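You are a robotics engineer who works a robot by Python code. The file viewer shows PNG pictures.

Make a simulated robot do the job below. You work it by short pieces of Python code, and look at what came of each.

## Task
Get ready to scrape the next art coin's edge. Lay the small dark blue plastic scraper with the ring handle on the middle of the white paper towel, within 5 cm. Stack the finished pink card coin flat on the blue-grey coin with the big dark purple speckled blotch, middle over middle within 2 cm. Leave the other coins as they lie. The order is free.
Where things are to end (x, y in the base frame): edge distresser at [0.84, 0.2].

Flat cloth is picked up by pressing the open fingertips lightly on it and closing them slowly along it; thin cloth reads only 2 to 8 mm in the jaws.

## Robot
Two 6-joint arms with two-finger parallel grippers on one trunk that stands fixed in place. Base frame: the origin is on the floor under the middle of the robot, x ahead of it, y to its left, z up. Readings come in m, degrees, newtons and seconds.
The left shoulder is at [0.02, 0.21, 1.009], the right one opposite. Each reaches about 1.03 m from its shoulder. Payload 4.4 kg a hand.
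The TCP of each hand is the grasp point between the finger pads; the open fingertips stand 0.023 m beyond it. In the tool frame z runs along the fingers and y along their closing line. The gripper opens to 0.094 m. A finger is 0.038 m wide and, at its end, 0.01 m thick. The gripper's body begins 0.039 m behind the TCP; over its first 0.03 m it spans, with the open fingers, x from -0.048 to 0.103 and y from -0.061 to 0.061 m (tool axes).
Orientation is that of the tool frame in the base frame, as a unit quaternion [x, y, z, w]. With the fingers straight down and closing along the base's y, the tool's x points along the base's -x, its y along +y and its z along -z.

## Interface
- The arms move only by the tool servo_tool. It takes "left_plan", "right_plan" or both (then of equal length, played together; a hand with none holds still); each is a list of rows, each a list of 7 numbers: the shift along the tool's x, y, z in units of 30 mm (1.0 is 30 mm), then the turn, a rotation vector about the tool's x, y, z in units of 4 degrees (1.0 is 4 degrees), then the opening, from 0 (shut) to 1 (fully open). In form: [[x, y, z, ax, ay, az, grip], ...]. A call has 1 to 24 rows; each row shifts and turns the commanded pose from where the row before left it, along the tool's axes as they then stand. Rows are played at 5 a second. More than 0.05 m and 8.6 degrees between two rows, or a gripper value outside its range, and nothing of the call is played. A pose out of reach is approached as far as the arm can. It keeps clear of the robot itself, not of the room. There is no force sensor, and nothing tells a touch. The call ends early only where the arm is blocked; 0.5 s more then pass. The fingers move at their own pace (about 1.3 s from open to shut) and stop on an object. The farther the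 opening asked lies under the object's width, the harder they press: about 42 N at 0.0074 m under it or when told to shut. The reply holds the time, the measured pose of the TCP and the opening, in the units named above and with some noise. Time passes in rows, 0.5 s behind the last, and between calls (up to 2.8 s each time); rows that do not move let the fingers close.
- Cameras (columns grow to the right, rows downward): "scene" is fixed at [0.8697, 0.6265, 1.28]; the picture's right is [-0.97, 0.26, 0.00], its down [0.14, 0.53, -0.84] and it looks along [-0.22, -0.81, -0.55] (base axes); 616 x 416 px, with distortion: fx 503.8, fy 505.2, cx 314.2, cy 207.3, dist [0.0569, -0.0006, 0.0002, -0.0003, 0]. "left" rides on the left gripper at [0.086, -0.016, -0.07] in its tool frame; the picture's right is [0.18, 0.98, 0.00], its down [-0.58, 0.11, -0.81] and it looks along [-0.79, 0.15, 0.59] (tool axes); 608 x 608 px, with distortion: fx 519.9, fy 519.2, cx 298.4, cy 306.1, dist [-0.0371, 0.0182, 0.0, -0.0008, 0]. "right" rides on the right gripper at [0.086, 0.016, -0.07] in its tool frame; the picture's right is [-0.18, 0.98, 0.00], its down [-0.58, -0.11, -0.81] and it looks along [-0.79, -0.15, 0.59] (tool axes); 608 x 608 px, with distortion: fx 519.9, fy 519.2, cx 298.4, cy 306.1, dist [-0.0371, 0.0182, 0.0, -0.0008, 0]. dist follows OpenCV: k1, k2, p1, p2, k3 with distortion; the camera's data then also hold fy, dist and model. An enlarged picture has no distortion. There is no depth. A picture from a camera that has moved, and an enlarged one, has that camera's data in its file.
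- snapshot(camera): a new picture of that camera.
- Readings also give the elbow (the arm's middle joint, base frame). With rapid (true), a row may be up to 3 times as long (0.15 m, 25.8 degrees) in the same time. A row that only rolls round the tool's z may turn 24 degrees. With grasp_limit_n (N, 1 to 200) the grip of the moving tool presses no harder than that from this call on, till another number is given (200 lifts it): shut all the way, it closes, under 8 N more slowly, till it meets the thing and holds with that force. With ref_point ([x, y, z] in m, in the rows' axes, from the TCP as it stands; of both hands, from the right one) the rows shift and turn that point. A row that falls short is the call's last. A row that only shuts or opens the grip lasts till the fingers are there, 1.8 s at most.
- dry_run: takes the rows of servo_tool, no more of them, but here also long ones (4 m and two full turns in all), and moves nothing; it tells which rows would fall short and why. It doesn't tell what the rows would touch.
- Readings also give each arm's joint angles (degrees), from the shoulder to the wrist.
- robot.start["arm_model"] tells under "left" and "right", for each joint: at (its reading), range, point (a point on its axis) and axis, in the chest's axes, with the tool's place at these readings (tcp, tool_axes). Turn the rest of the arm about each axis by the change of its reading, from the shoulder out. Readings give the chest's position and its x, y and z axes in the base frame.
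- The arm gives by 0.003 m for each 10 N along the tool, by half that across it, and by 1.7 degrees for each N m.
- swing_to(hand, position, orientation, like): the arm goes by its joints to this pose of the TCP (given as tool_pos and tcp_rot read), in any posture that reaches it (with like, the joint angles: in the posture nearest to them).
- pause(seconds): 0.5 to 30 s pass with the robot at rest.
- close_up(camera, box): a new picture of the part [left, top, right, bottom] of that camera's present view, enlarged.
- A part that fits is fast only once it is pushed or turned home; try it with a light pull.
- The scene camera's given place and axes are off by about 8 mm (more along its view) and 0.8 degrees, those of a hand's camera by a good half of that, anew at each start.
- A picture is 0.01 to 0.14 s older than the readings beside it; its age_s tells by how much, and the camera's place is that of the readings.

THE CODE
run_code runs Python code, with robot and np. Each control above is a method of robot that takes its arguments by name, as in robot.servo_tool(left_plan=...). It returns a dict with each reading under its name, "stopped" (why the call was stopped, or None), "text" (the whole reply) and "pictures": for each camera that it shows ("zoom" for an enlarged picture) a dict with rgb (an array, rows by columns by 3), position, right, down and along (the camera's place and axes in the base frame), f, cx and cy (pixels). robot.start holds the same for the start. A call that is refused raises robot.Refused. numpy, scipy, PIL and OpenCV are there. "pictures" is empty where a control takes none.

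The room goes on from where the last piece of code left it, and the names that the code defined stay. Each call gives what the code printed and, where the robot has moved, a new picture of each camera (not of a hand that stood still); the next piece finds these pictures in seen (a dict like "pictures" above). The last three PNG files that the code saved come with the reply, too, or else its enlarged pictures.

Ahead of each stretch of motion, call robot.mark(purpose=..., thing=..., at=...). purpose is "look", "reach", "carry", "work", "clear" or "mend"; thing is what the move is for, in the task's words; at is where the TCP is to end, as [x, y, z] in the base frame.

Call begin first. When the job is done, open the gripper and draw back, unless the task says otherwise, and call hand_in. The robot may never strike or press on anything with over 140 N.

Request:
begin()

```text
The code runs in /workdir/runs/start0.
time_s: 0.0
left_tool_pos: [0.5735, 0.202, 1.0235]
left_tcp_rot: [0.0, 1.0, 0.0, 0.0]
left_opening: 0.0942
left_joint angles: [-14.1, 27.0, 0.0, 109.6, -25.2, 51.3, 31.4]
left_elbow: [0.2607, 0.2902, 1.4033]
right_tool_pos: [0.6208, -0.2811, 1.0333]
right_tcp_rot: [0.0, 1.0, 0.0, -0.001]
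right_opening: 0.0942
right_joint angles: [-6.4, 29.1, 0.0, 99.0, -24.1, 56.6, 20.7]
right_elbow: [0.28, -0.3137, 1.3884]
chest position: [-0.0008, 0.0003, 1.0085]
chest axes: [[1.0, 0.0, 0.0], [0.0, 1.0, 0.0], [0.0, 0.0, 1.0]]
at 0 s; pictures: scene, right, left
```

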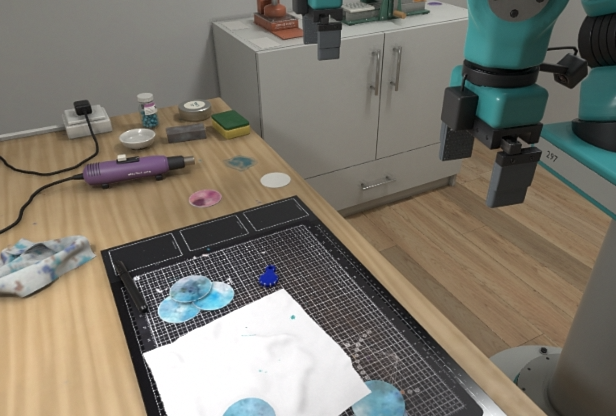

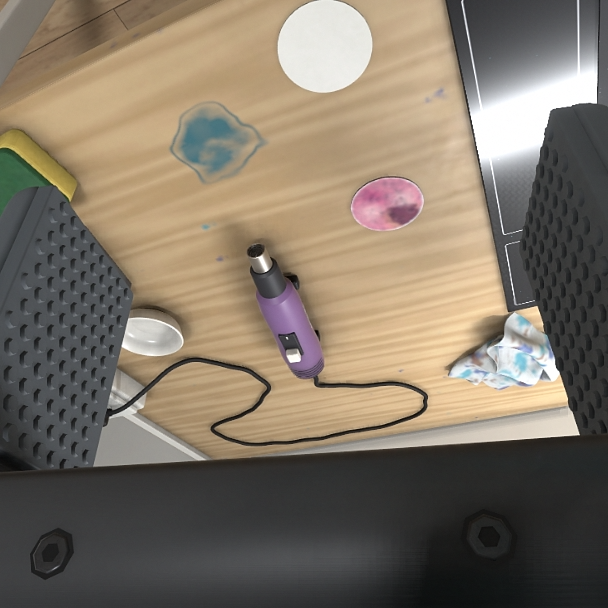

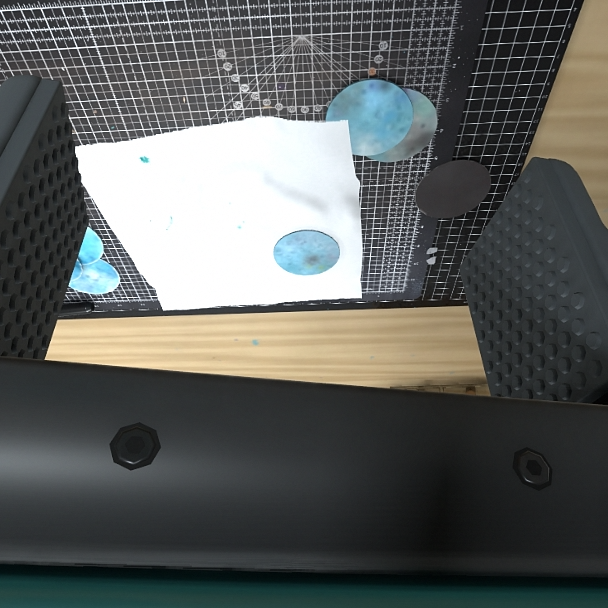

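```python
import cv2, json
from PIL import Image
print(robot.start.keys())
for k,v in robot.start['pictures'].items():
    print(k,{a:b for a,b in v.items() if a!='rgb'})
print(robot.start['arm_model'])
print(robot.start.get('text'))
def save(p,name,s=1):
    im=Image.fromarray(p['rgb'] if isinstance(p,dict) else p)
    if s!=1: im=im.resize((int(im.width*s),int(im.height*s)),Image.LANCZOS)
    im.save(name)
z1=robot.close_up(camera='scene',box=[130,240,310,340])
z2=robot.close_up(camera='scene',box=[170,150,310,240])
z3=robot.close_up(camera='left',box=[240,60,500,300])
for z in (z1,z2,z3):
    print({a:b for a,b in z['pictures']['zoom'].items() if a!='rgb'}, z['pictures']['zoom']['rgb'].shape)
```

```text
dict_keys(['stopped', 'text', 'time_s', 'left_tool_pos', 'left_tcp_rot', 'left_opening', 'left_joint angles', 'left_elbow', 'right_tool_pos', 'right_tcp_rot', 'right_opening', 'right_joint angles', 'right_elbow', 'chest position', 'chest axes', 'pictures', 'arm_model'])
scene {'position': array([0.8697, 0.6265, 1.28  ]), 'right': array([-0.9662,  0.2577,  0.    ]), 'down': array([ 0.1406,  0.527 , -0.8381]), 'along': array([-0.216 , -0.8098, -0.5454]), 'f': 503.8, 'cx': 314.2, 'cy': 207.3, 'fy': 505.2, 'dist': array([ 0.0569, -0.0006,  0.0002, -0.0003,  0.    ]), 'model': 'radial', 'age_s': 0.105}
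right {'position': array([ 0.5364, -0.2645,  1.1049]), 'right': array([ 0.183 ,  0.9831, -0.0019]), 'down': array([ 0.5814, -0.1067,  0.8066]), 'along': array([ 0.7927, -0.1487, -0.5912]), 'f': 519.9, 'cx': 298.4, 'cy': 306.1, 'fy': 519.2, 'dist': array([-0.0371,  0.0182,  0.    , -0.0008,  0.    ]), 'model': 'radial', 'age_s': 0.025}
left {'position': array([0.4871, 0.185 , 1.0949]), 'right': array([-1.840e-01,  9.829e-01, -1.000e-04]), 'down': array([0.5823, 0.1091, 0.8056]), 'along': array([ 0.7918,  0.1482, -0.5924]), 'f': 519.9, 'cx': 298.4, 'cy': 306.1, 'fy': 519.2, 'dist': array([-0.0371,  0.0182,  0.    , -0.0008,  0.    ]), 'model': 'radial', 'age_s': 0.056}
{'left': {'at': [-14.13, 27.01, 0.0, 109.64, -25.22, 51.27, 31.41], 'range': [[-129.0, 129.0], [-84.0, 118.0], [0.0, 0.0], [2.0, 147.0], [-164.0, 164.0], [-115.0, 115.0], [-172.0, 172.0]], 'point': [[0.02, 0.1484, -0.1677], [0.02, 0.2096, 0.0], [0.0818, 0.2379, 0.1227], [0.2614, 0.289, 0.3947], [0.3692, 0.2436, 0.3495], [0.5737, 0.2015, 0.1919], [0.5737, 0.2015, 0.1219]], 'axis': [[0.0, 0.3429, 0.9394], [0.2441, 0.911, -0.3325], [0.0, 0.0, 0.0], [0.2441, 0.911, -0.3325], [-0.6657, 0.4067, 0.6257], [0.5213, 0.8534, -0.0002], [0.0002, 0.0001, 1.0]], 'slides': [False, False, False, False, False, False, False], 'tcp': [0.5736, 0.2015, 0.0148], 'tool_axes': [[-1.0, 0.0001, 0.0002], [0.0001, 1.0, -0.0001], [-0.0002, -0.0001, -1.0]]}, 'right': {'at': [-6.42, 29.12, 0.0, 99.05, -24.08, 56.6, 20.65], 'range': [[-129.0, 129.0], [-84.0, 118.0], [0.0, 0.0], [2.0, 147.0], [-164.0, 164.0], [-115.0, 115.0], [-172.0, 172.0]], 'point': [[0.02, -0.1484, -0.1677], [0.02, -0.2096, 0.0], [0.0878, -0.2445, 0.1177], [0.2818, -0.3152, 0.3751], [0.3996, -0.2887, 0.3411], [0.6212, -0.2806, 0.2024], [0.6212, -0.2806, 0.1324]], 'axis':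 [[0.0, 0.3429, -0.9394], [-0.1118, 0.9335, 0.3408], [0.0, 0.0, 0.0], [-0.1118, 0.9335, 0.3408], [0.7812, 0.2945, -0.5504], [-0.3527, 0.9357, 0.0], [0.0, 0.0, -1.0]], 'slides': [False, False, False, False, False, False, False], 'tcp': [0.6212, -0.2806, 0.0254], 'tool_axes': [[-1.0, 0.0, 0.0], [0.0, 1.0, 0.0], [0.0, 0.0, -1.0]]}}
time_s: 0.0
left_tool_pos: [0.5735, 0.202, 1.0235]
left_tcp_rot: [0.0, 1.0, 0.0, 0.0]
left_opening: 0.0942
left_joint angles: [-14.1, 27.0, 0.0, 109.6, -25.2, 51.3, 31.4]
left_elbow: [0.2607, 0.2902, 1.4033]
right_tool_pos: [0.6208, -0.2811, 1.0333]
right_tcp_rot: [0.0, 1.0, 0.0, -0.001]
right_opening: 0.0942
right_joint angles: [-6.4, 29.1, 0.0, 99.0, -24.1, 56.6, 20.7]
right_elbow: [0.28, -0.3137, 1.3884]
chest position: [-0.0008, 0.0003, 1.0085]
chest axes: [[1.0, 0.0, 0.0], [0.0, 1.0, 0.0], [0.0, 0.0, 1.0]]
{'position': array([0.8697, 0.6265, 1.28  ]), 'right': array([-0.9662,  0.2577,  0.    ]), 'down': array([ 0.1406,  0.527 , -0.8381]), 'along': array([-0.216 , -0.8098, -0.5454]), 'f': 1738.0, 'cx': 630.3, 'cy': -74.8, 'age_s': 0.105} (417, 616, 3)
{'position': array([0.8697, 0.6265, 1.28  ]), 'right': array([-0.9662,  0.2577,  0.    ]), 'down': array([ 0.1406,  0.527 , -0.8381]), 'along': array([-0.216 , -0.8098, -0.5454]), 'f': 2228.0, 'cx': 634.3, 'cy': 262.6, 'age_s': 0.105} (417, 616, 3)
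{'position': array([0.4871, 0.185 , 1.0949]), 'right': array([-1.840e-01,  9.829e-01, -1.000e-04]), 'down': array([0.5823, 0.1091, 0.8056]), 'along': array([ 0.7918,  0.1482, -0.5924]), 'f': 1201.7, 'cx': 135.7, 'cy': 599.3, 'age_s': 0.056} (608, 608, 3)
at 0 s; pictures: 002_zoom.png, 003_zoom.png, 004_zoom.png
```

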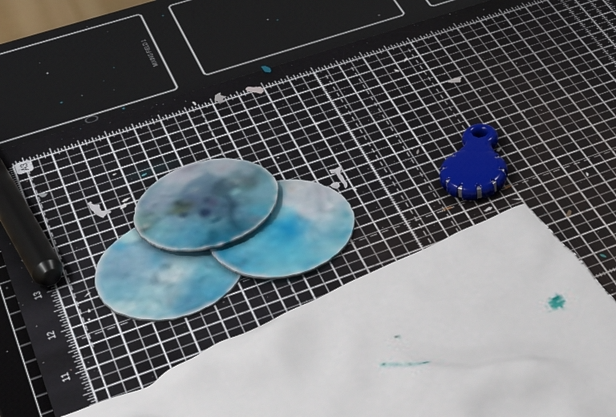

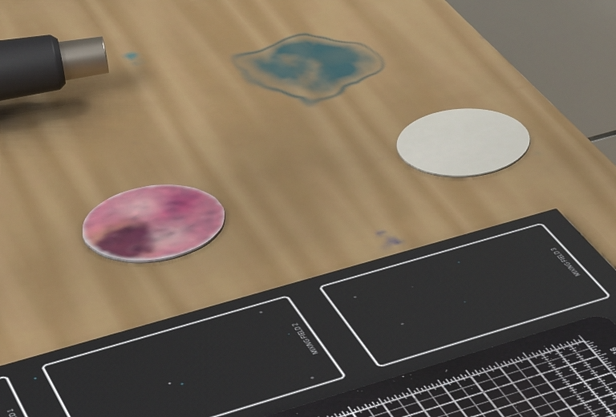

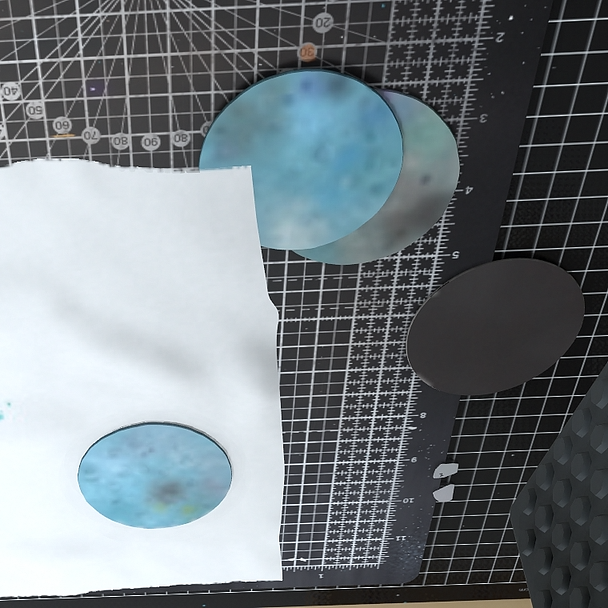

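```python
za=robot.close_up(camera='scene',box=[150,265,245,330])
zb=robot.close_up(camera='scene',box=[235,250,305,298])
zc=robot.close_up(camera='right',box=[335,150,440,255])
```

```text
at 0 s; pictures: 005_zoom.png, 006_zoom.png, 007_zoom.png
```

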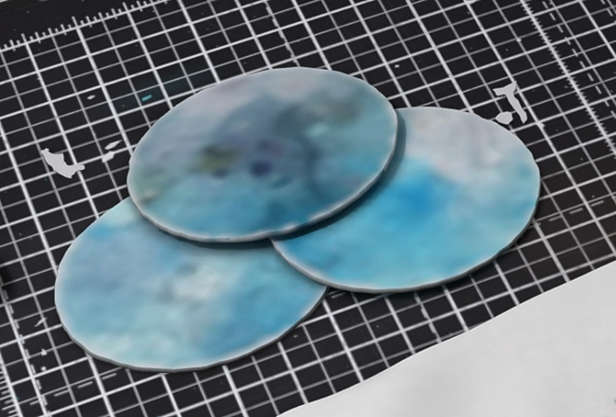

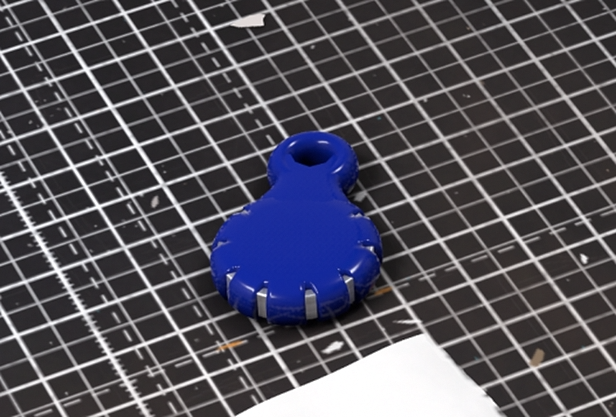

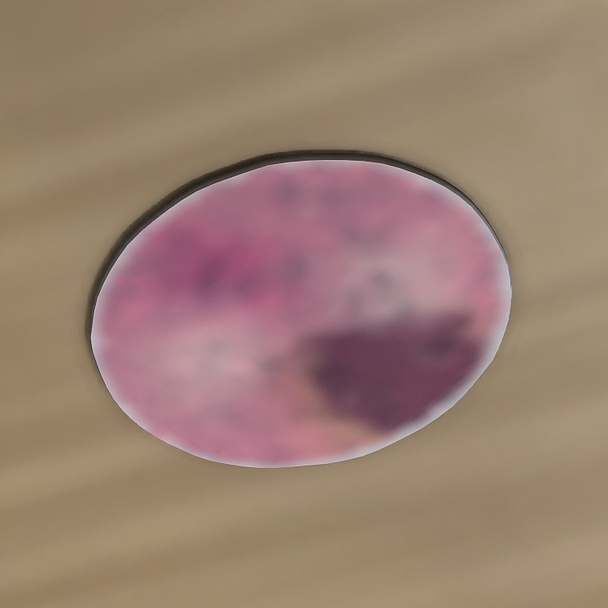

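```python
zd=robot.close_up(camera='left',box=[40,190,170,320])
ze=robot.close_up(camera='scene',box=[130,260,420,416])
zf=robot.close_up(camera='left',box=[40,40,400,400])
```

```text
at 0 s; pictures: 008_zoom.png, 009_zoom.png, 010_zoom.png
```

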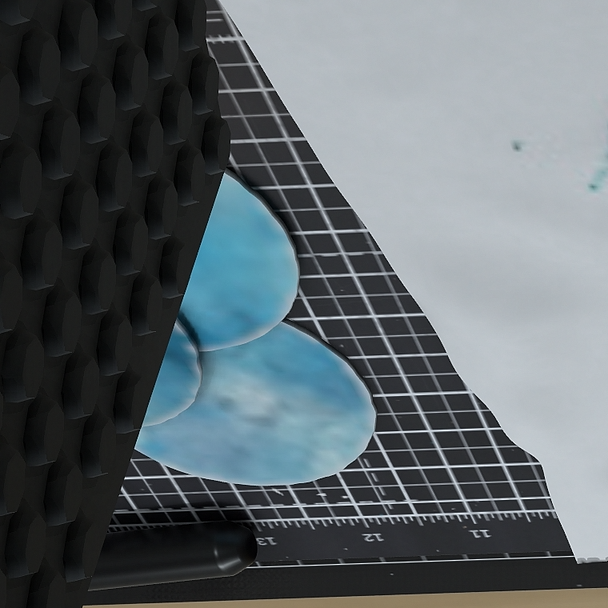

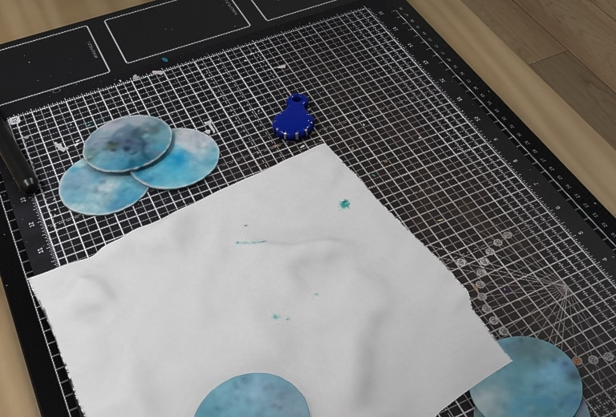

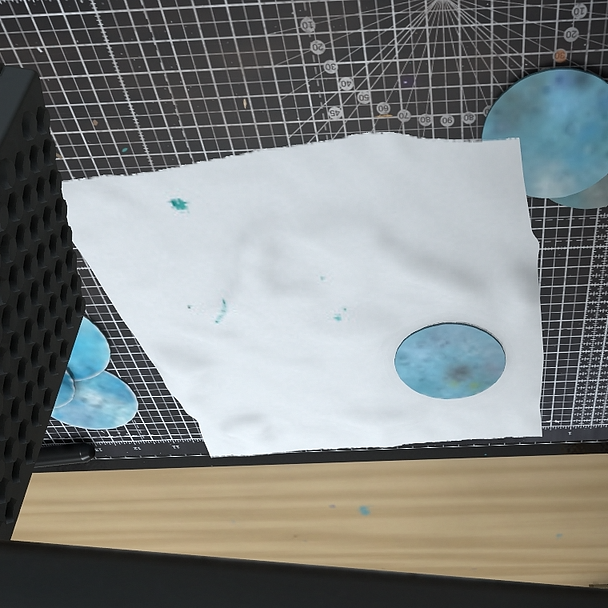

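```python
def P(z): return z['pictures']['zoom'] if 'pictures' in z else z
def ray(p,u,v):
    p=P(p)
    if p.get('dist') is not None and 'fy' in p:
        K=np.array([[p['f'],0,p['cx']],[0,p['fy'],p['cy']],[0,0,1]])
        x,y=cv2.undistortPoints(np.array([[[u,v]]],float),K,np.array(p['dist'],float))[0,0]
    else:
        x=(u-p['cx'])/p['f'];y=(v-p['cy'])/p.get('fy',p['f'])
    d=np.array(p['along'])+x*np.array(p['right'])+y*np.array(p['down'])
    return np.array(p['position']),d/np.linalg.norm(d)
def tri(*rs):
    A=np.zeros((3,3));b=np.zeros(3)
    for o,d in rs:
        M=np.eye(3)-np.outer(d,d);A+=M;b+=M@o
    x=np.linalg.solve(A,b)
    return x,[round(float(np.linalg.norm(np.cross(x-o,d))),4) for o,d in rs]
def onz(p,u,v,z):
    o,d=ray(p,u,v);return o+d*(z-o[2])/d[2]
def proj(p,X):
    p=P(p);X=np.atleast_2d(X)-np.array(p['position'])
    c=np.stack([X@p['right'],X@p['down'],X@p['along']],1)
    x=c[:,0]/c[:,2];y=c[:,1]/c[:,2]
    if p.get('dist') is not None and 'fy' in p:
        k1,k2,p1,p2,k3=p['dist'];r2=x*x+y*y;s=1+k1*r2+k2*r2*r2
        x,y=x*s+2*p1*x*y+p2*(r2+2*x*x),y*s+p1*(r2+2*y*y)+2*p2*x*y
    return np.stack([p['f']*x+p['cx'],p.get('fy',p['f'])*y+p['cy']],1)
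np.set_printoptions(precision=4,suppress=True)
for a,b in [((345,204),(178,205)),((245,226),(189,307)),((277,317),(338,317)),((512,358),(519,138)),((28,278),(212,457)),((324,144),(62,181)),((577,360),(560,56))]:
    print(tri(ray(ze,*a),ray(zf,*b)))
S=robot.start['pictures']
print('pink',tri(ray(z2,153.5,222),ray(zc,301,313)))
print('white',tri(ray(z2,463,142),ray(S['right'],325,46)))
print('splash',tri(ray(z2,392,241),ray(S['right'],439,93)))
print('nozzle drop',tri(ray(z2,131,56),ray(S['right'],206,227)))
```

```text
(array([0.7664, 0.1144, 0.7561]), [0.0026, 0.0026])
(array([0.834 , 0.1166, 0.756 ]), [0.0026, 0.0026])
(array([0.8264, 0.1958, 0.7568]), [0.0021, 0.0021])
(array([0.7013, 0.2625, 0.7592]), [0.0006, 0.0006])
(array([0.9705, 0.126 , 0.757 ]), [0.0025, 0.0025])
(array([0.7662, 0.0587, 0.7564]), [0.0017, 0.0017])
(array([0.6642, 0.2702, 0.7546]), [0.0007, 0.0007])
pink (array([ 0.8621, -0.2443,  0.7554]), [0.0035, 0.0035])
white (array([ 0.7136, -0.2792,  0.7534]), [0.0017, 0.0017])
splash (array([ 0.7617, -0.2016,  0.7541]), [0.0027, 0.0027])
nozzle drop (array([ 0.8602, -0.4123,  0.7543]), [0.0046, 0.0046])
at 0 s; pictures: none, as the robot has not moved
```

```python
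def circfit(pts):
    pts=np.array(pts)[:,:2];A=np.c_[2*pts,np.ones(len(pts))];b=(pts**2).sum(1)
    s=np.linalg.lstsq(A,b,rcond=None)[0];r=np.sqrt(s[2]+s[0]**2+s[1]**2)
    return s[:2],r,np.std(np.linalg.norm(pts-s[:2],axis=1))
pk_r=[(92,335),(110,277),(150,230),(200,192),(260,167),(330,160),(400,171),(460,203),(497,245),(511,295),(495,350),(450,400),(390,442),(330,462),(270,467),(200,457),(140,425),(105,385)]
pk_s=[(83,230),(95,208),(125,191),(160,184),(200,190),(222,205),(224,218),(210,240),(180,255),(140,261),(100,253)]
for z in (0.750,0.755,0.76):
    print(z,circfit([onz(zc,*p,z) for p in pk_r]),circfit([onz(z2,*p,z) for p in pk_s]))
tg=[(128,180),(140,135),(190,95),(250,73),(305,68),(360,82),(392,105),(398,130),(385,167),(340,207),(280,230),(220,237),(165,225),(137,203)]
for z in (0.756,0.76,0.764): print('target',z,circfit([onz(za,*p,z) for p in tg]))
for n,p in dict(ring=(310,152),disc=(296,243),l=(211,256),r=(382,250),near=(298,305),top=(312,131),rl=(268,160),rr=(358,158)).items():
    print(n,onz(zb,*p,0.763))
print('towel')
for p in [(62,181),(519,138),(541,435),(212,457)]: print(onz(zf,*p,0.757))
print('coin on towel',circfit([onz(z3,*p,0.759) for p in [(78,478),(100,439),(155,423),(210,441),(232,482),(210,514),(157,528),(100,512)]]))
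```

```text
0.75 (array([ 0.8737, -0.2455]), np.float64(0.03253814482266792), np.float64(0.0003056389792111183)) (array([ 0.8594, -0.2486]), np.float64(0.03184524042613417), np.float64(0.0005470655050262377))
0.755 (array([ 0.8689, -0.2458]), np.float64(0.03207973196237162), np.float64(0.00030133299190185494)) (array([ 0.8595, -0.2403]), np.float64(0.031544813629655596), np.float64(0.0005419045096957822))
0.76 (array([ 0.8642, -0.2461]), np.float64(0.031621319102095334), np.float64(0.00029702700459262056)) (array([ 0.8596, -0.2321]), np.float64(0.03124438683317979), np.float64(0.0005367435143653297))
target 0.756 (array([0.9021, 0.018 ]), np.float64(0.030419919669638702), np.float64(0.0010224098254679526))
target 0.76 (array([0.9019, 0.0226]), np.float64(0.030187706542380795), np.float64(0.0010146051703117203))
target 0.764 (array([0.9016, 0.0273]), np.float64(0.02995549341512503), np.float64(0.0010068005151554439))
ring [0.7774 0.0097 0.763 ]
disc [0.7845 0.0338 0.763 ]
l [0.7996 0.0333 0.763 ]
r [0.7701 0.0395 0.763 ]
near [0.7872 0.0499 0.763 ]
top [0.7759 0.004  0.763 ]
rl [0.7852 0.01   0.763 ]
rr [0.7693 0.0137 0.763 ]
towel
[0.764  0.0605 0.757 ]
[0.7032 0.2626 0.757 ]
[0.9103 0.3327 0.757 ]
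[0.974  0.1241 0.757 ]
coin on towel (array([0.8515, 0.2614]), np.float64(0.032096334666058365), np.float64(0.0005052545421227057))
at 0 s; pictures: none, as the robot has not moved
```

```python
zg=robot.close_up(camera='scene',box=[425,110,565,215])
zh=robot.close_up(camera='scene',box=[290,0,370,66])
zi=robot.close_up(camera='scene',box=[180,182,230,216])
```

```text
at 0 s; pictures: 011_zoom.png, 012_zoom.png, 013_zoom.png
```

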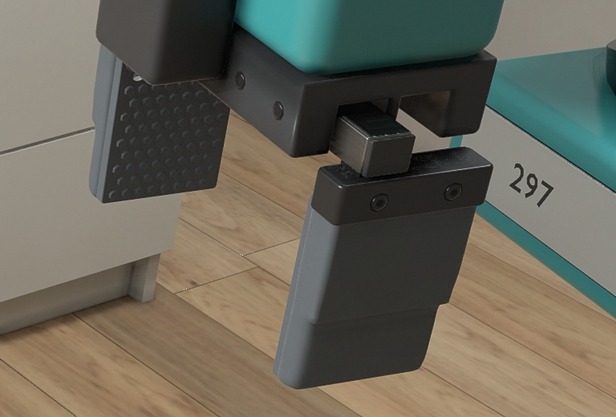

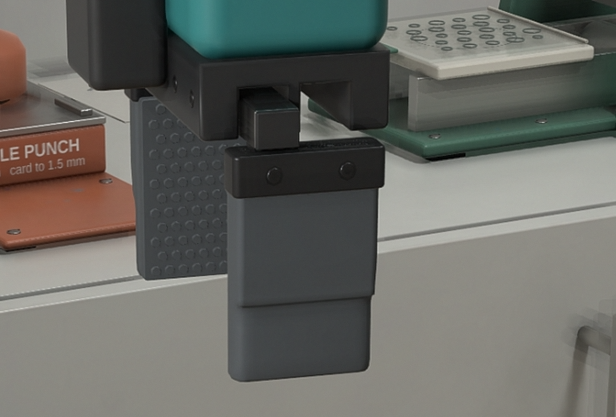

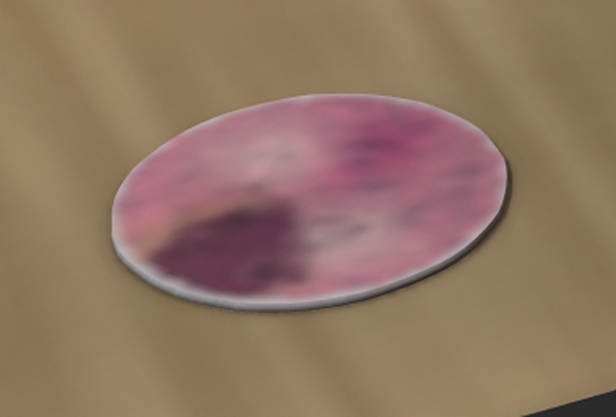

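```python
from scipy.spatial.transform import Rotation as Rot, Slerp
R0=Rot.from_quat([0,1,0,0])
def ori(yaw,tilt=0):  # tilt>0: fingers lean outward
    return Rot.from_euler('z',yaw,degrees=True)*Rot.from_euler('y',-tilt,degrees=True)*R0
print(ori(0,28).as_matrix())
cmd={h:(np.array(robot.start[h+'_tool_pos'],float),Rot.from_quat(robot.start[h+'_tcp_rot'])) for h in('left','right')}
grip={'left':1.0,'right':1.0}
def rows_from(start,poses):
    p,R=start;rows=[]
    for q,Q,g in poses:
        t=R.inv().apply(np.array(q)-p)/0.03; w=np.degrees((R.inv()*Q).as_rotvec())/4
        rows.append([*map(float,t),*map(float,w),float(g)]);p,R=np.array(q),Q
    return rows
def ease(n,a=0.3):
    t=np.linspace(0,1,2001);v=np.minimum(1,np.minimum(t,1-t)/a);v=0.5-0.5*np.cos(np.pi*v)
    s=np.cumsum(v);s=(s-s[0])/(s[-1]-s[0]);return np.interp(np.arange(1,n+1)/n,t,s)
def path(start,ctrl,Q,g0,g1,n,rspan=(0,1),a=0.25):
    pts=np.array([start[0]]+list(ctrl),float);u=np.linspace(0,1,400)
    from math import comb
    k=len(pts)-1;B=sum(comb(k,i)*((1-u)**(k-i)*u**i)[:,None]*pts[i] for i in range(k+1))
    L=np.r_[0,np.cumsum(np.linalg.norm(np.diff(B,axis=0),axis=1))];L=L/L[-1] if L[-1]>0 else u
    sl=Slerp([0,1],Rot.concatenate([start[1],Q]));out=[]
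    for s in ease(n,a):
        r=float(np.clip((s-rspan[0])/(rspan[1]-rspan[0]),0,1))
        out.append((np.array([np.interp(s,L,B[:,j]) for j in range(3)]),sl(r),g0+(g1-g0)*s))
    return out
def lim(rows):
    r=np.array(rows);return round(np.linalg.norm(r[:,:3],axis=1).max()*0.03,4),round(np.linalg.norm(r[:,3:6],axis=1).max()*4,2)
log=[]
def go(h,poses,**kw):
    rows=rows_from(cmd[h],poses)
    r=robot.servo_tool(**{h+'_plan':rows},**kw)
    cmd[h]=(np.array(poses[-1][0]),poses[-1][1]);grip[h]=poses[-1][2];log.append(r)
    report(h,r);return r
def report(h,r):
    p=np.array(r[h+'_tool_pos']);Q=Rot.from_quat(r[h+'_tcp_rot'])
    print('t',r['time_s'],'stop',r['stopped'],'pos',p,'err',p-cmd[h][0],'rot err',np.degrees((Q*cmd[h][1].inv()).as_rotvec()).round(2),'open',r[h+'_opening'],r[h+'_joint angles'])
hovL=np.array([0.784,0.028,0.838])
pl=path(cmd['left'],[[0.72,0.08,0.99],[0.784,0.028,0.92],hovL],ori(74),1.0,0.6,14)
rows=rows_from(cmd['left'],pl);print(lim(rows))
print(robot.dry_run(left_plan=rows)['text'])
def tcp_for_corner(c,Q): return np.array(c)-Q.apply([0.018,0,0.023])
for th in (22,25,28,30):
    a=(tcp_for_corner([0.866,-0.245,0.754],ori(0,th)),ori(0,th),1)
    b=(tcp_for_corner([0.903,0.025,0.785],ori(15,th)),ori(15,th),1)
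    c=(tcp_for_corner([0.903,0.025,0.761],ori(15,th)),ori(15,th),1)
    print(th,robot.dry_run(right_plan=rows_from(cmd['right'],[a,b,c]))['text'])
print('gun nozzle',tri(ray(z2,106,55),ray(S['right'],256,250)))
```

```text
[[-0.8829  0.      0.4695]
 [ 0.      1.      0.    ]
 [-0.4695  0.     -0.8829]]
(np.float64(0.034), np.float64(7.05))
every row is in reach
22 right hand would fall short: row 2, 3 (row 2: the arm is stretched; short by 0.012 m and 1.0 degrees; no clear posture reaches the last pose from here; it does with the tool turned by [8.0, -29.0, 0.0] degrees about the base axes)
25 every row is in reach
28 every row is in reach
30 every row is in reach
gun nozzle (array([ 0.8724, -0.3658,  0.7802]), [0.0046, 0.0046])
at 0 s; pictures: scene
```

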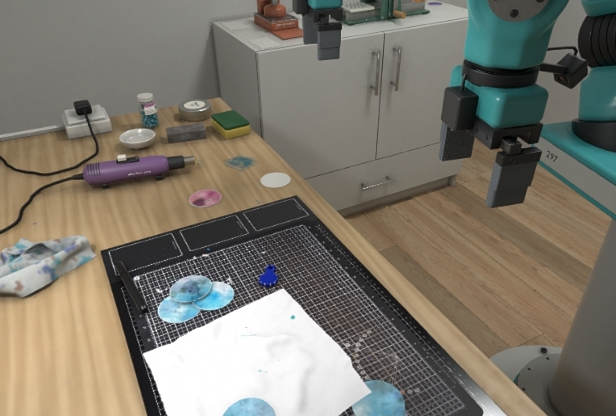

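```python
robot.mark(purpose='reach',thing='dark blue plastic scraper',at=[0.784,0.03,0.78])
r1=go('left',pl)
```

```text
t 3.5 stop None pos [0.7853 0.0272 0.8373] err [ 0.0013 -0.0008 -0.0007] rot err [-0.23  0.11  0.31] open 0.0573 [-17.5, 69.4, 0.0, 60.0, -22.2, 58.9, 104.7]
at 4 s; pictures: scene, left
```

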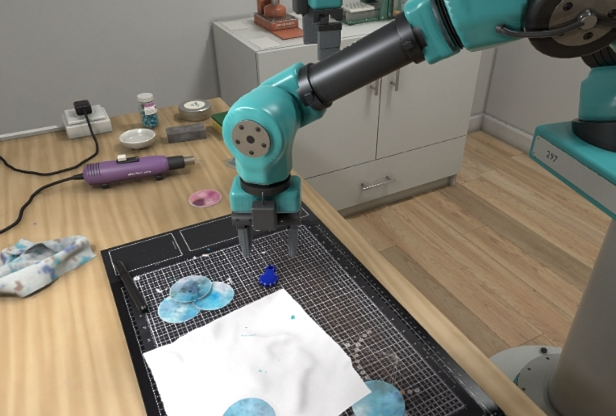

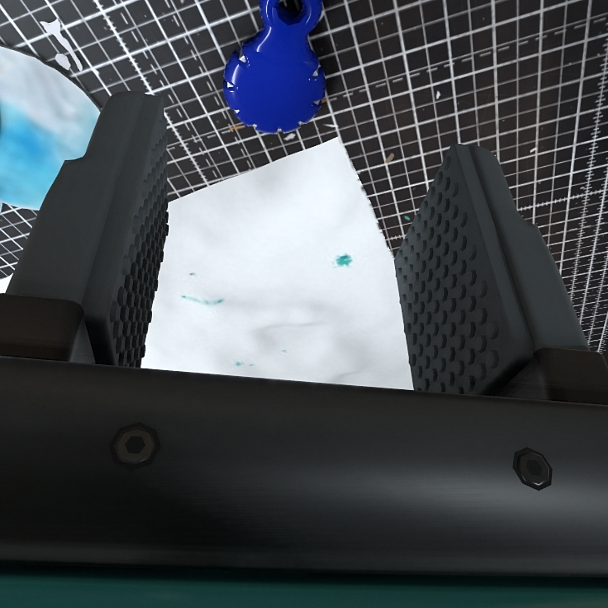

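```python
L1=seen['left'];S1=seen['scene']
print({a:b for a,b in L1.items() if a!='rgb'})
zj=robot.close_up(camera='left',box=[190,0,380,190])
print('spot',tri(ray(L1,343,261),ray(zf,178,205)),tri(ray(L1,343,261),ray(ze,345,204)))
print('dot',tri(ray(L1,192,274),ray(zf,189,307)),tri(ray(L1,192,274),ray(ze,245,226)))
print('dot2',tri(ray(L1,239,364),ray(zf,338,317)),tri(ray(L1,239,364),ray(ze,277,317)))
print('corner',tri(ray(L1,340,138),ray(ze,324,144)))
for z in (0.757,0.76,0.763):
  print(z,[onz(L1,*p,z) for p in [(223,88),(326,92),(275,133),(290,5)]])
def fingers(p,pos,Q,op,img=None,s=2):
    p=P(p);im=cv2.resize(p['rgb'] if img is None else img,None,fx=s,fy=s,interpolation=cv2.INTER_CUBIC).copy()
    for sg in(-1,1):
        for y in (op/2,op/2+0.01):
            c=np.array([[-.019,sg*y,-0.02],[-.019,sg*y,.023],[.019,sg*y,.023],[.019,sg*y,-0.02]])
            uv=proj(p,np.array(pos)+Q.apply(c))
            cv2.polylines(im,[np.round((uv+.5)*s-.5).astype(np.int32)],False,(255,0,0) if y==op/2 else (255,255,0),1)
    return im
rr=robot.snapshot(camera='left');print(rr['text'])
save(fingers(L1,r1['left_tool_pos'],Rot.from_quat(r1['left_tcp_rot']),0.0573),'a.png')
zk=robot.close_up(camera='scene',box=[205,200,335,300])
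save(fingers(zk,r1['left_tool_pos'],Rot.from_quat(r1['left_tcp_rot']),0.0573),'b.png')
save(P(zj),'c.png')
```

```text
{'position': array([ 0.7764, -0.0592,  0.9084]), 'right': array([-0.996 ,  0.089 ,  0.0024]), 'down': array([0.0548, 0.5922, 0.8039]), 'along': array([ 0.0701,  0.8009, -0.5948]), 'f': 519.9, 'cx': 298.4, 'cy': 306.1, 'fy': 519.2, 'dist': array([-0.0371,  0.0182,  0.    , -0.0008,  0.    ]), 'model': 'radial', 'age_s': 0.031}
spot (array([0.7707, 0.1129, 0.756 ]), [0.0015, 0.0015]) (array([0.7685, 0.1164, 0.7549]), [0.0033, 0.0033])
dot (array([0.8387, 0.115 , 0.7562]), [0.0017, 0.0017]) (array([0.8366, 0.1179, 0.7554]), [0.0039, 0.0039])
dot2 (array([0.8315, 0.1949, 0.7568]), [0.0021, 0.0021]) (array([0.8293, 0.1975, 0.7572]), [0.004, 0.004])
corner (array([0.7687, 0.0529, 0.7531]), [0.0026, 0.0026])
0.757 [array([0.8075, 0.0278, 0.757 ]), array([0.7754, 0.0321, 0.757 ]), array([0.7933, 0.0457, 0.757 ]), array([0.7841, 0.005 , 0.757 ])]
0.76 [array([0.8069, 0.0261, 0.76  ]), array([0.7754, 0.0303, 0.76  ]), array([0.793 , 0.0436, 0.76  ]), array([0.7839, 0.0038, 0.76  ])]
0.763 [array([0.8063, 0.0244, 0.763 ]), array([0.7755, 0.0285, 0.763 ]), array([0.7927, 0.0416, 0.763 ]), array([0.7838, 0.0025, 0.763 ])]
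taken
at 4 s; pictures: a.png, b.png, c.png
```

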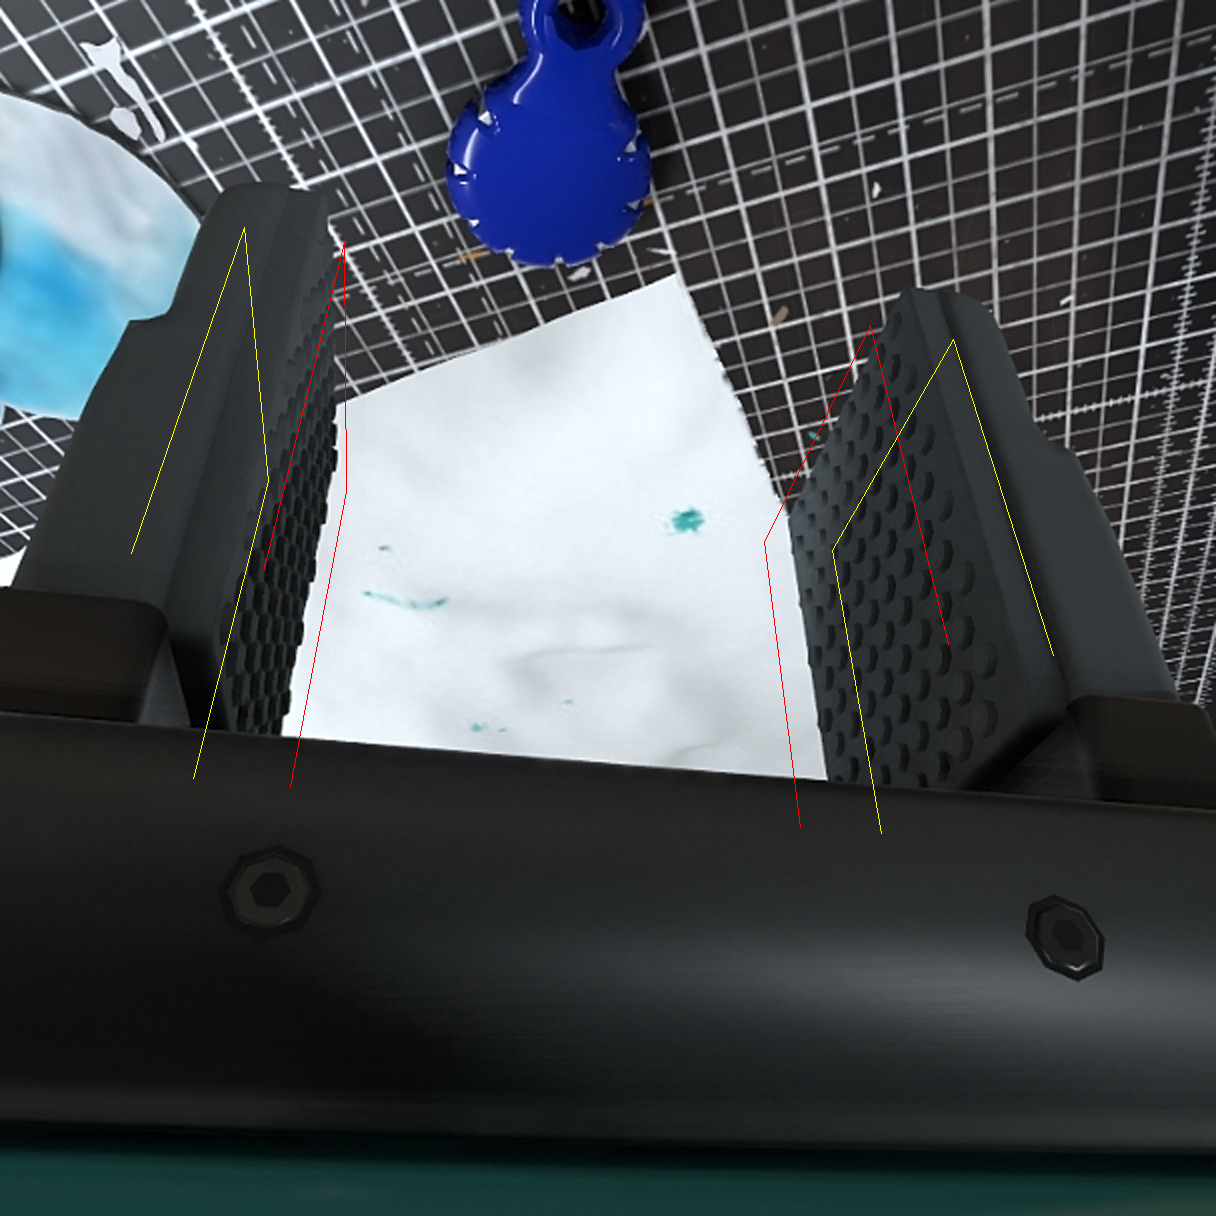

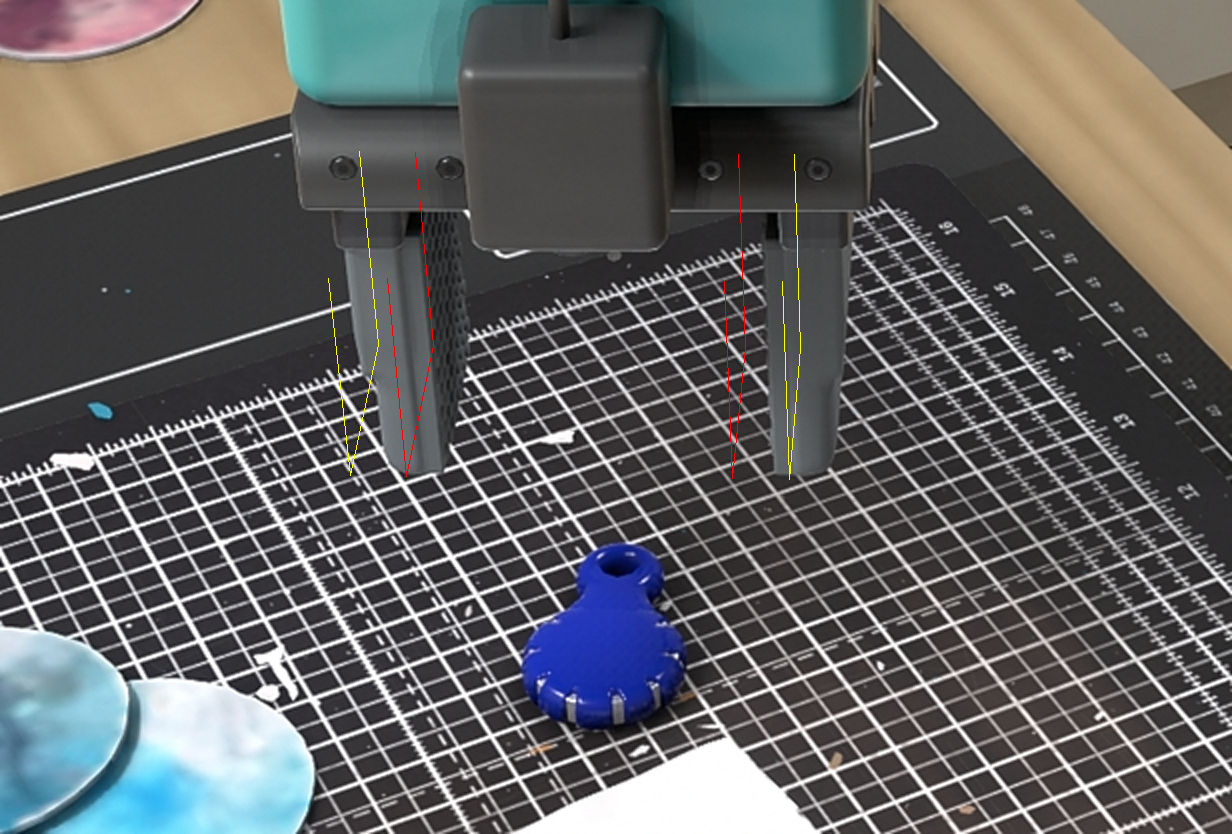

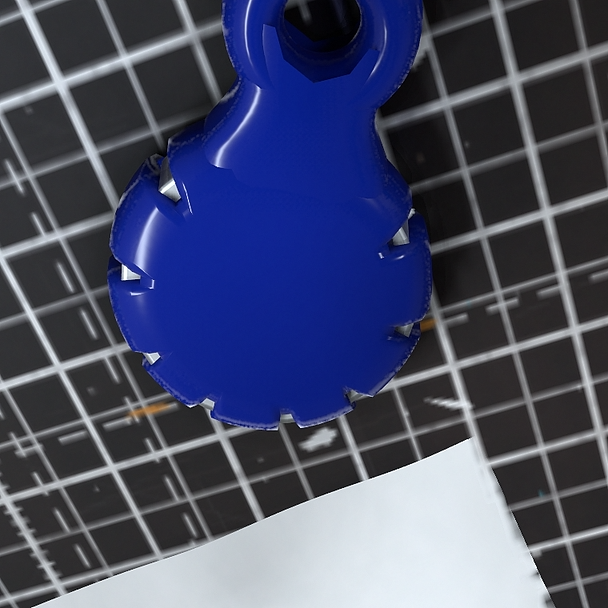

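```python
zl1=robot.close_up(camera='left',box=[40,70,240,270])
zl2=robot.close_up(camera='left',box=[370,120,570,320])
zr0=robot.close_up(camera='right',box=[0,0,608,608])
save(P(zl1),'a.png');save(P(zl2),'b.png')
save(fingers(S['right'],robot.start['right_tool_pos'],Rot.from_quat(robot.start['right_tcp_rot']),0.0942),'c.png')
```

```text
at 4 s; pictures: a.png, b.png, c.png
```

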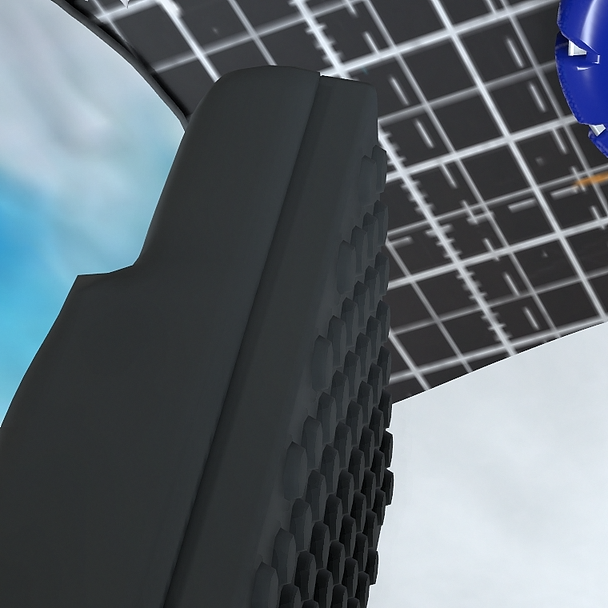

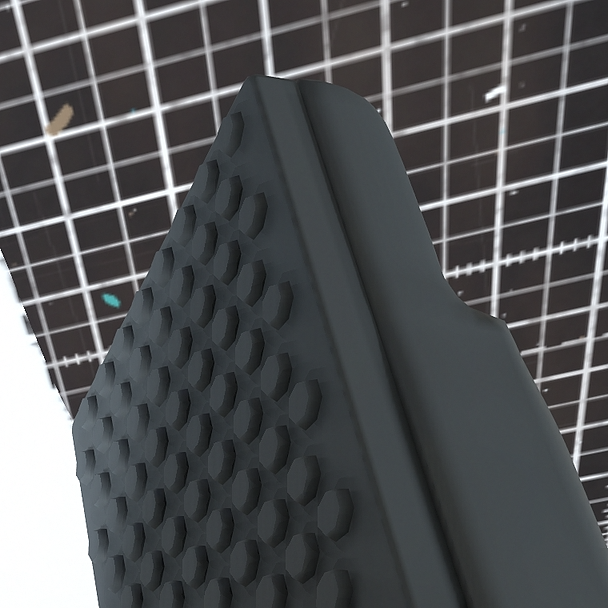

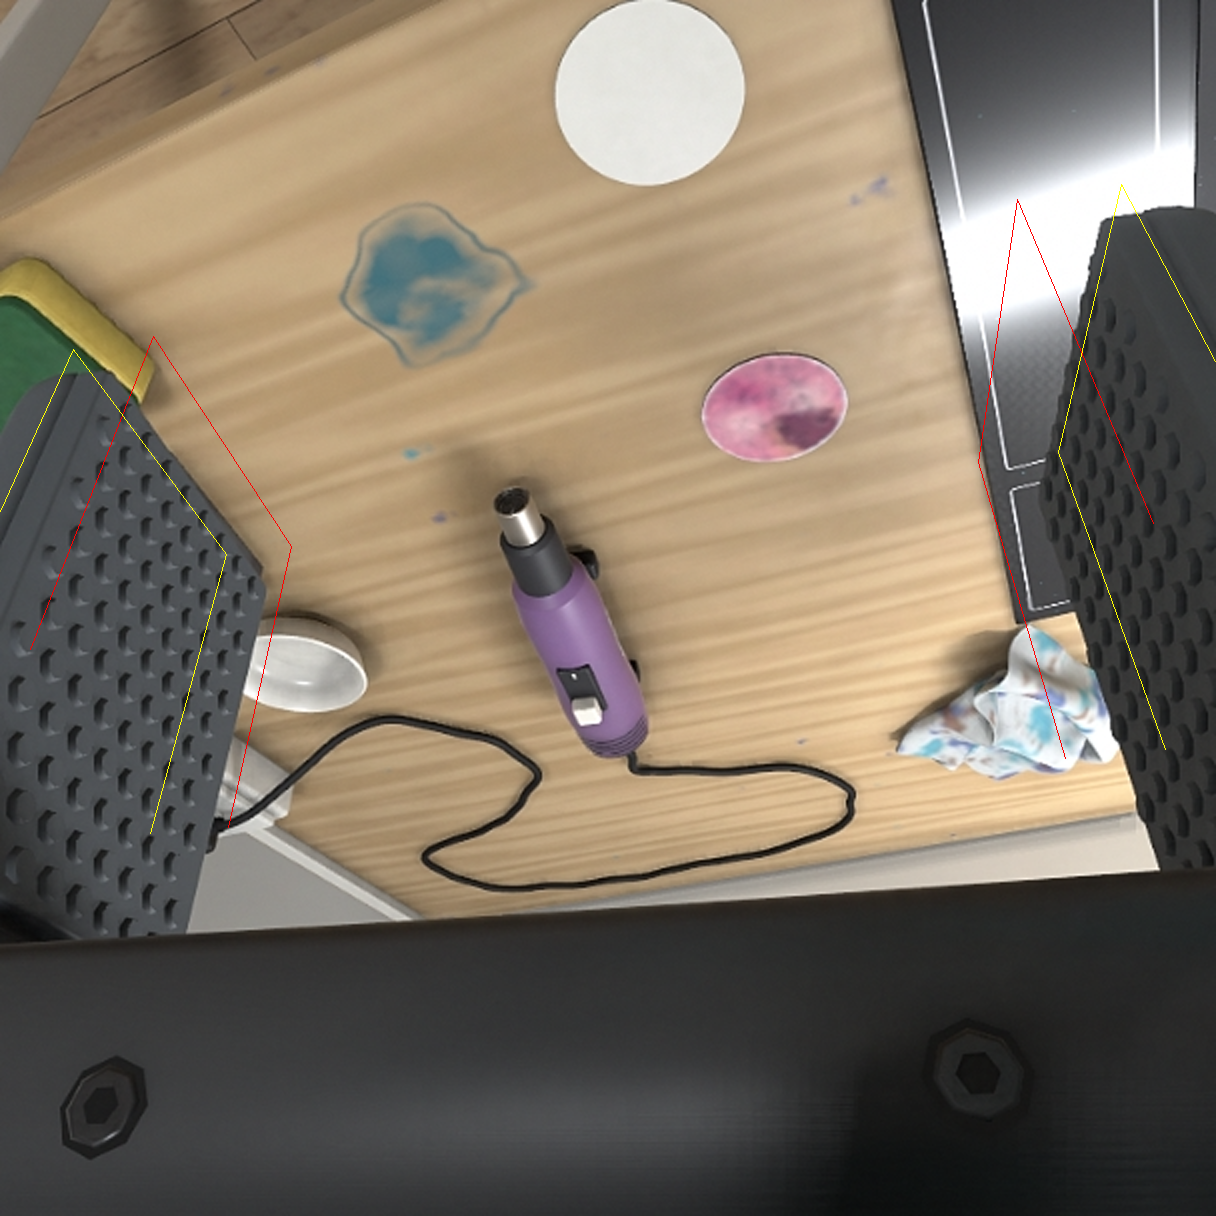

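```python
from scipy.optimize import least_squares
def camT(p): p=P(p);return np.array(p['position'],float),np.stack([p['right'],p['down'],p['along']],1).astype(float)
def corr(p,e):
    p=dict(P(p));o,M=camT(p);o=o+M@e[:3];M=M@Rot.from_rotvec(e[3:]).as_matrix()
    p.update(position=o,right=M[:,0],down=M[:,1],along=M[:,2]);return p
st=robot.start
TL0=(np.array(st['left_tool_pos']),Rot.from_quat(st['left_tcp_rot']));TR0=(np.array(st['right_tool_pos']),Rot.from_quat(st['right_tcp_rot']))
TL1=(np.array(r1['left_tool_pos']),Rot.from_quat(r1['left_tcp_rot']))
def tool_of(p,h):  # tool pose implied by a hand picture
    o,M=camT(p);o0,M0=camT(S[h]);T0=TL0 if h=='left' else TR0
    Rc=T0[1].as_matrix().T@M0;tc=T0[1].inv().apply(o0-T0[0])
    Q=Rot.from_matrix(M@Rc.T);return o-Q.apply(tc),Q
print(tool_of(L1,'left')[0],tool_of(zl1,'left')[0],TL1[0])
# world points: name -> list of (cam, picture, uv), kind
W={
'spot':[('left',L1,(343,261)),('left',zf,(178,205)),('scene',ze,(345,204))],
'dot':[('left',L1,(192,274)),('left',zf,(189,307)),('scene',ze,(245,226))],
'dot2':[('left',L1,(239,364)),('left',zf,(338,317)),('scene',ze,(277,317))],
'dot3':[('left',L1,(284,351)),('left',zf,(323,278)),('scene',ze,(316,294))],
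'tc':[('left',zj,(471,438)),('scene',zb,(424,335))],
'm_orange':[('left',zj,(150,410)),('scene',zb,(231,346))],
'm_white':[('left',zj,(318,438)),('scene',zb,(332,348))],
'm_brown':[('left',zl2,(60,120)),('scene',zb,(537,357)),('left',zf,(97,123))],
'm_white2':[('left',zl2,(494,94)),('scene',zb,(584,258)),('left',zf,(97,76))],
'm_30':[('scene',ze,(577,360)),('left',zf,(560,56))],
'tc2':[('scene',ze,(512,358)),('left',zf,(519,138))],
'tc3':[('scene',ze,(28,278)),('left',zf,(212,457))],
'pink':[('scene',z2,(153.5,222)),('right',zc,(301,313))],
'white':[('scene',z2,(463,142)),('right',S['right'],(325,46))],
't_splash':[('scene',z2,(392,241)),('right',S['right'],(439,93))],
't_drop':[('scene',z2,(131,56)),('right',S['right'],(205.5,226.5))],
'noz':[('scene',z2,(106,55)),('right',S['right'],(256,250))],
}
# finger tip inner corners: cam, picture, tool pose, opening, sx, sy, uv
F=[('left',zl1,None,.0573,1,-1,(377,84)),('left',zl2,None,.0573,1,1,(250,76)),('left',zl2,None,.0573,-1,1,(73,425)),
('left',S['left'],None,.0942,1,-1,(61,83)),('left',S['left'],None,.0942,1,1,(531,157)),('left',S['left'],None,.0942,-1,1,(461,260)),
('right',S['right'],None,.0942,1,-1,(58,187)),('right',S['right'],None,.0942,-1,-1,(132,288)),('right',S['right'],None,.0942,1,1,(550.5,109.5)),('right',S['right'],None,.0942,-1,1,(520.5,245)),
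('scene',zk,TL1,.0573,-1,-1,(222,235.5)),('scene',zk,TL1,.0573,-1,1,(387,237.5)),
('scene',zg,TL0,.0942,-1,-1,(105,202)),('scene',zg,TL0,.0942,1,-1,(216,188)),('scene',zh,TR0,.0942,-1,-1,(145,279))]
SC=[('left',S['left'],-1,(135.5,445)),('left',S['left'],1,(532,468)),('right',S['right'],-1,(51,553)),('right',S['right'],1,(489,535))]
def solve():
    names=list(W);X0=[tri(*[ray(p,*uv) for c,p,uv in W[n]])[0] for n in names]
    x0=np.r_[np.zeros(18),[.0185,.0007,.0225],[.025,.02,-.045],[.755,.753],np.ravel(X0)]
    def res(x,det=False):
        E=dict(scene=x[:6],left=x[6:12],right=x[12:18]);a,b,c=x[18:21];sx,sy,sz=x[21:24];zm,zt=x[24:26];X=x[26:].reshape(-1,3);r=[];D=[]
        for n,Xn in zip(names,X):
            for cam,p,uv in W[n]:
                f=P(p)['f'];d=(proj(corr(p,E[cam]),Xn)[0]-uv)/f*520;r+=list(d/0.8);D.append((n,cam,d))
            if n.startswith('m_'): r.append((Xn[2]-zm)/0.0002)
            if n.startswith('t_'): r.append((Xn[2]-zt)/0.0002)
        for cam,p,T,op,s1,s2,uv in F:
            T=T or tool_of(p,cam);f=P(p)['f']
            d=(proj(corr(p,E[cam]),T[0]+T[1].apply([s1*a,s2*(op/2+b),c]))[0]-uv)/f*520;r+=list(d/(0.8 if cam=='scene' else 2.5));D.append(('F',cam,d))
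        for cam,p,s,uv in SC:
            T=tool_of(p,cam);d=proj(corr(p,E[cam]),T[0]+T[1].apply([sx,s*sy,sz]))[0]-uv;r+=list(d/2);D.append(('S',cam,d))
        r+=list(x[:6]/np.r_[.006,.006,.01,.01,.01,.01])+list(x[6:12]/np.r_[.004,.004,.007,.006,.006,.006])+list(x[12:18]/np.r_[.004,.004,.007,.006,.006,.006])
        r+=[(a-.0185)/.001,(b-.0007)/.001,(c-.0225)/.0007]
        return D if det else np.array(r)
    s=least_squares(res,x0,x_scale=0.001,loss='soft_l1',f_scale=1.5);x=s.x
    sd=np.sqrt(np.diag(np.linalg.inv(s.jac.T@s.jac)))
    E=dict(scene=x[:6],left=x[6:12],right=x[12:18])
    for k in E: print(k,E[k][:3],np.degrees(E[k][3:]))
    print('finger',x[18:21],'screw',x[21:24],'zm zt',x[24:26],sd[24:26],'cost',s.cost)
    print([(n,c,d.round(1)) for n,c,d in res(x,True) if np.abs(d).max()>1.5])
    return E,dict(zip(names,x[26:].reshape(-1,3))),x
E,XW,xx=solve()
for k,v in XW.items(): print(k,v)
```

```text
[0.7832 0.0284 0.8368] [0.7832 0.0284 0.8368] [0.7853 0.0272 0.8373]
scene [-0.0025 -0.0047  0.001 ] [-0.3242 -0.2059  0.4542]
left [0.0015 0.003  0.0097] [ 0.01   -0.2776  0.0977]
right [-0.0021 -0.005   0.0129] [0.1866 0.1168 0.0343]
finger [0.0177 0.0006 0.0224] screw [ 0.0279  0.0206 -0.0495] zm zt [0.7573 0.7504] [0.0011 0.0019] cost 224.16802990567112
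[('m_brown', 'left', array([-19.2,  18.4])), ('m_white2', 'scene', array([26.3,  6.8])), ('m_white2', 'left', array([-29.8, -14.8])), ('F', 'left', array([ 1.7, -3. ])), ('F', 'left', array([ 2.2, -0.7])), ('F', 'left', array([1.7, 1. ])), ('F', 'left', array([1.2, 5. ])), ('F', 'right', array([-0. , -2.5])), ('F', 'right', array([0.8, 1.8])), ('S', 'left', array([-0.9, -1.9]))]
spot [0.7723 0.1158 0.7596]
dot [0.8379 0.1179 0.7599]
dot2 [0.8317 0.1959 0.7599]
dot3 [0.8055 0.1855 0.7595]
tc [0.7724 0.0553 0.7583]
m_orange [0.8054 0.0494 0.7573]
m_white [0.7884 0.0544 0.7573]
m_brown [0.7546 0.0667 0.7572]
m_white2 [0.7063 0.0674 0.7574]
m_30 [0.6711 0.2702 0.7573]
tc2 [0.7076 0.2624 0.7617]
tc3 [0.9755 0.1255 0.7587]
pink [ 0.8648 -0.2483  0.7513]
white [ 0.7168 -0.282   0.7502]
t_splash [ 0.7649 -0.2063  0.7504]
t_drop [ 0.863  -0.4141  0.7504]
noz [ 0.875  -0.3679  0.7766]
at 4 s; pictures: none, as the robot has not moved
```

```python
W['m_brown']=W['m_brown'][:2];W['m_white2']=W['m_white2'][:2]
print(rr.keys())
TL1=tool_of(L1,'left')
F=[(c,p,(TL1 if p is zk else T),o,a,b,uv) for c,p,T,o,a,b,uv in F]
E,XW,xx=solve()
for k,v in XW.items(): print(k,v)
cj=corr(zj,E['left']);cb=corr(zb,E['scene'])
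print('ring hole',tri(ray(cj,320,25),ray(cb,310,153)))
print('slit front',tri(ray(cj,289,418),ray(cb,311,292)))
for z in (0.76,0.763):
    print(z,circfit([onz(cj,*p,z) for p in [(109,270),(122,195),(125,335),(165,392),(230,424),(310,426),(385,395),(420,340),(431,280),(422,220)]]),onz(cj,322,20,z+.003))
```

```text
dict_keys(['stopped', 'text', 'taken', 'pictures'])
scene [-0.0028 -0.0019 -0.0002] [-0.1383 -0.1416  0.1877]
left [0.0008 0.0032 0.0097] [0.1229 0.0721 0.2733]
right [-0.0018 -0.005   0.013 ] [ 0.2579  0.0166 -0.0159]
finger [0.0177 0.0006 0.0224] screw [ 0.0268  0.0211 -0.0492] zm zt [0.758  0.7499] [0.0011 0.0019] cost 67.08480335330412
[('m_white2', 'scene', array([25.9,  5.7])), ('F', 'left', array([-1.7,  0.5])), ('F', 'left', array([ 0.8, -2.8])), ('F', 'left', array([0.1, 5. ])), ('F', 'right', array([-0.8, -2.3])), ('F', 'right', array([0.4, 2.3]))]
spot [0.7715 0.1174 0.7583]
dot [0.8377 0.1196 0.7581]
dot2 [0.831  0.1976 0.7586]
dot3 [0.8048 0.1872 0.7583]
tc [0.7717 0.0557 0.7575]
m_orange [0.8047 0.0489 0.758 ]
m_white [0.7877 0.0539 0.758 ]
m_brown [0.7542 0.0658 0.758 ]
m_white2 [0.7055 0.0666 0.7581]
m_30 [0.6699 0.2718 0.758 ]
tc2 [0.7065 0.2641 0.762 ]
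tc3 [0.9742 0.1281 0.7579]
pink [ 0.8646 -0.2487  0.7504]
white [ 0.7163 -0.2824  0.7502]
t_splash [ 0.7646 -0.2067  0.7499]
t_drop [ 0.8628 -0.4146  0.7499]
noz [ 0.875  -0.3685  0.7758]
ring hole (array([0.7829, 0.0105, 0.7646]), [0.0001, 0.0001])
slit front (array([0.7897, 0.0469, 0.7642]), [0.0002, 0.0002])
0.76 (array([0.7903, 0.0355]), np.float64(0.01557716998045761), np.float64(0.00028154376870826033)) [0.7829 0.0108 0.763 ]
0.763 (array([0.79  , 0.0337]), np.float64(0.015255328728615744), np.float64(0.0002757267686314717)) [0.7828 0.0095 0.766 ]
at 4 s; pictures: none, as the robot has not moved
```

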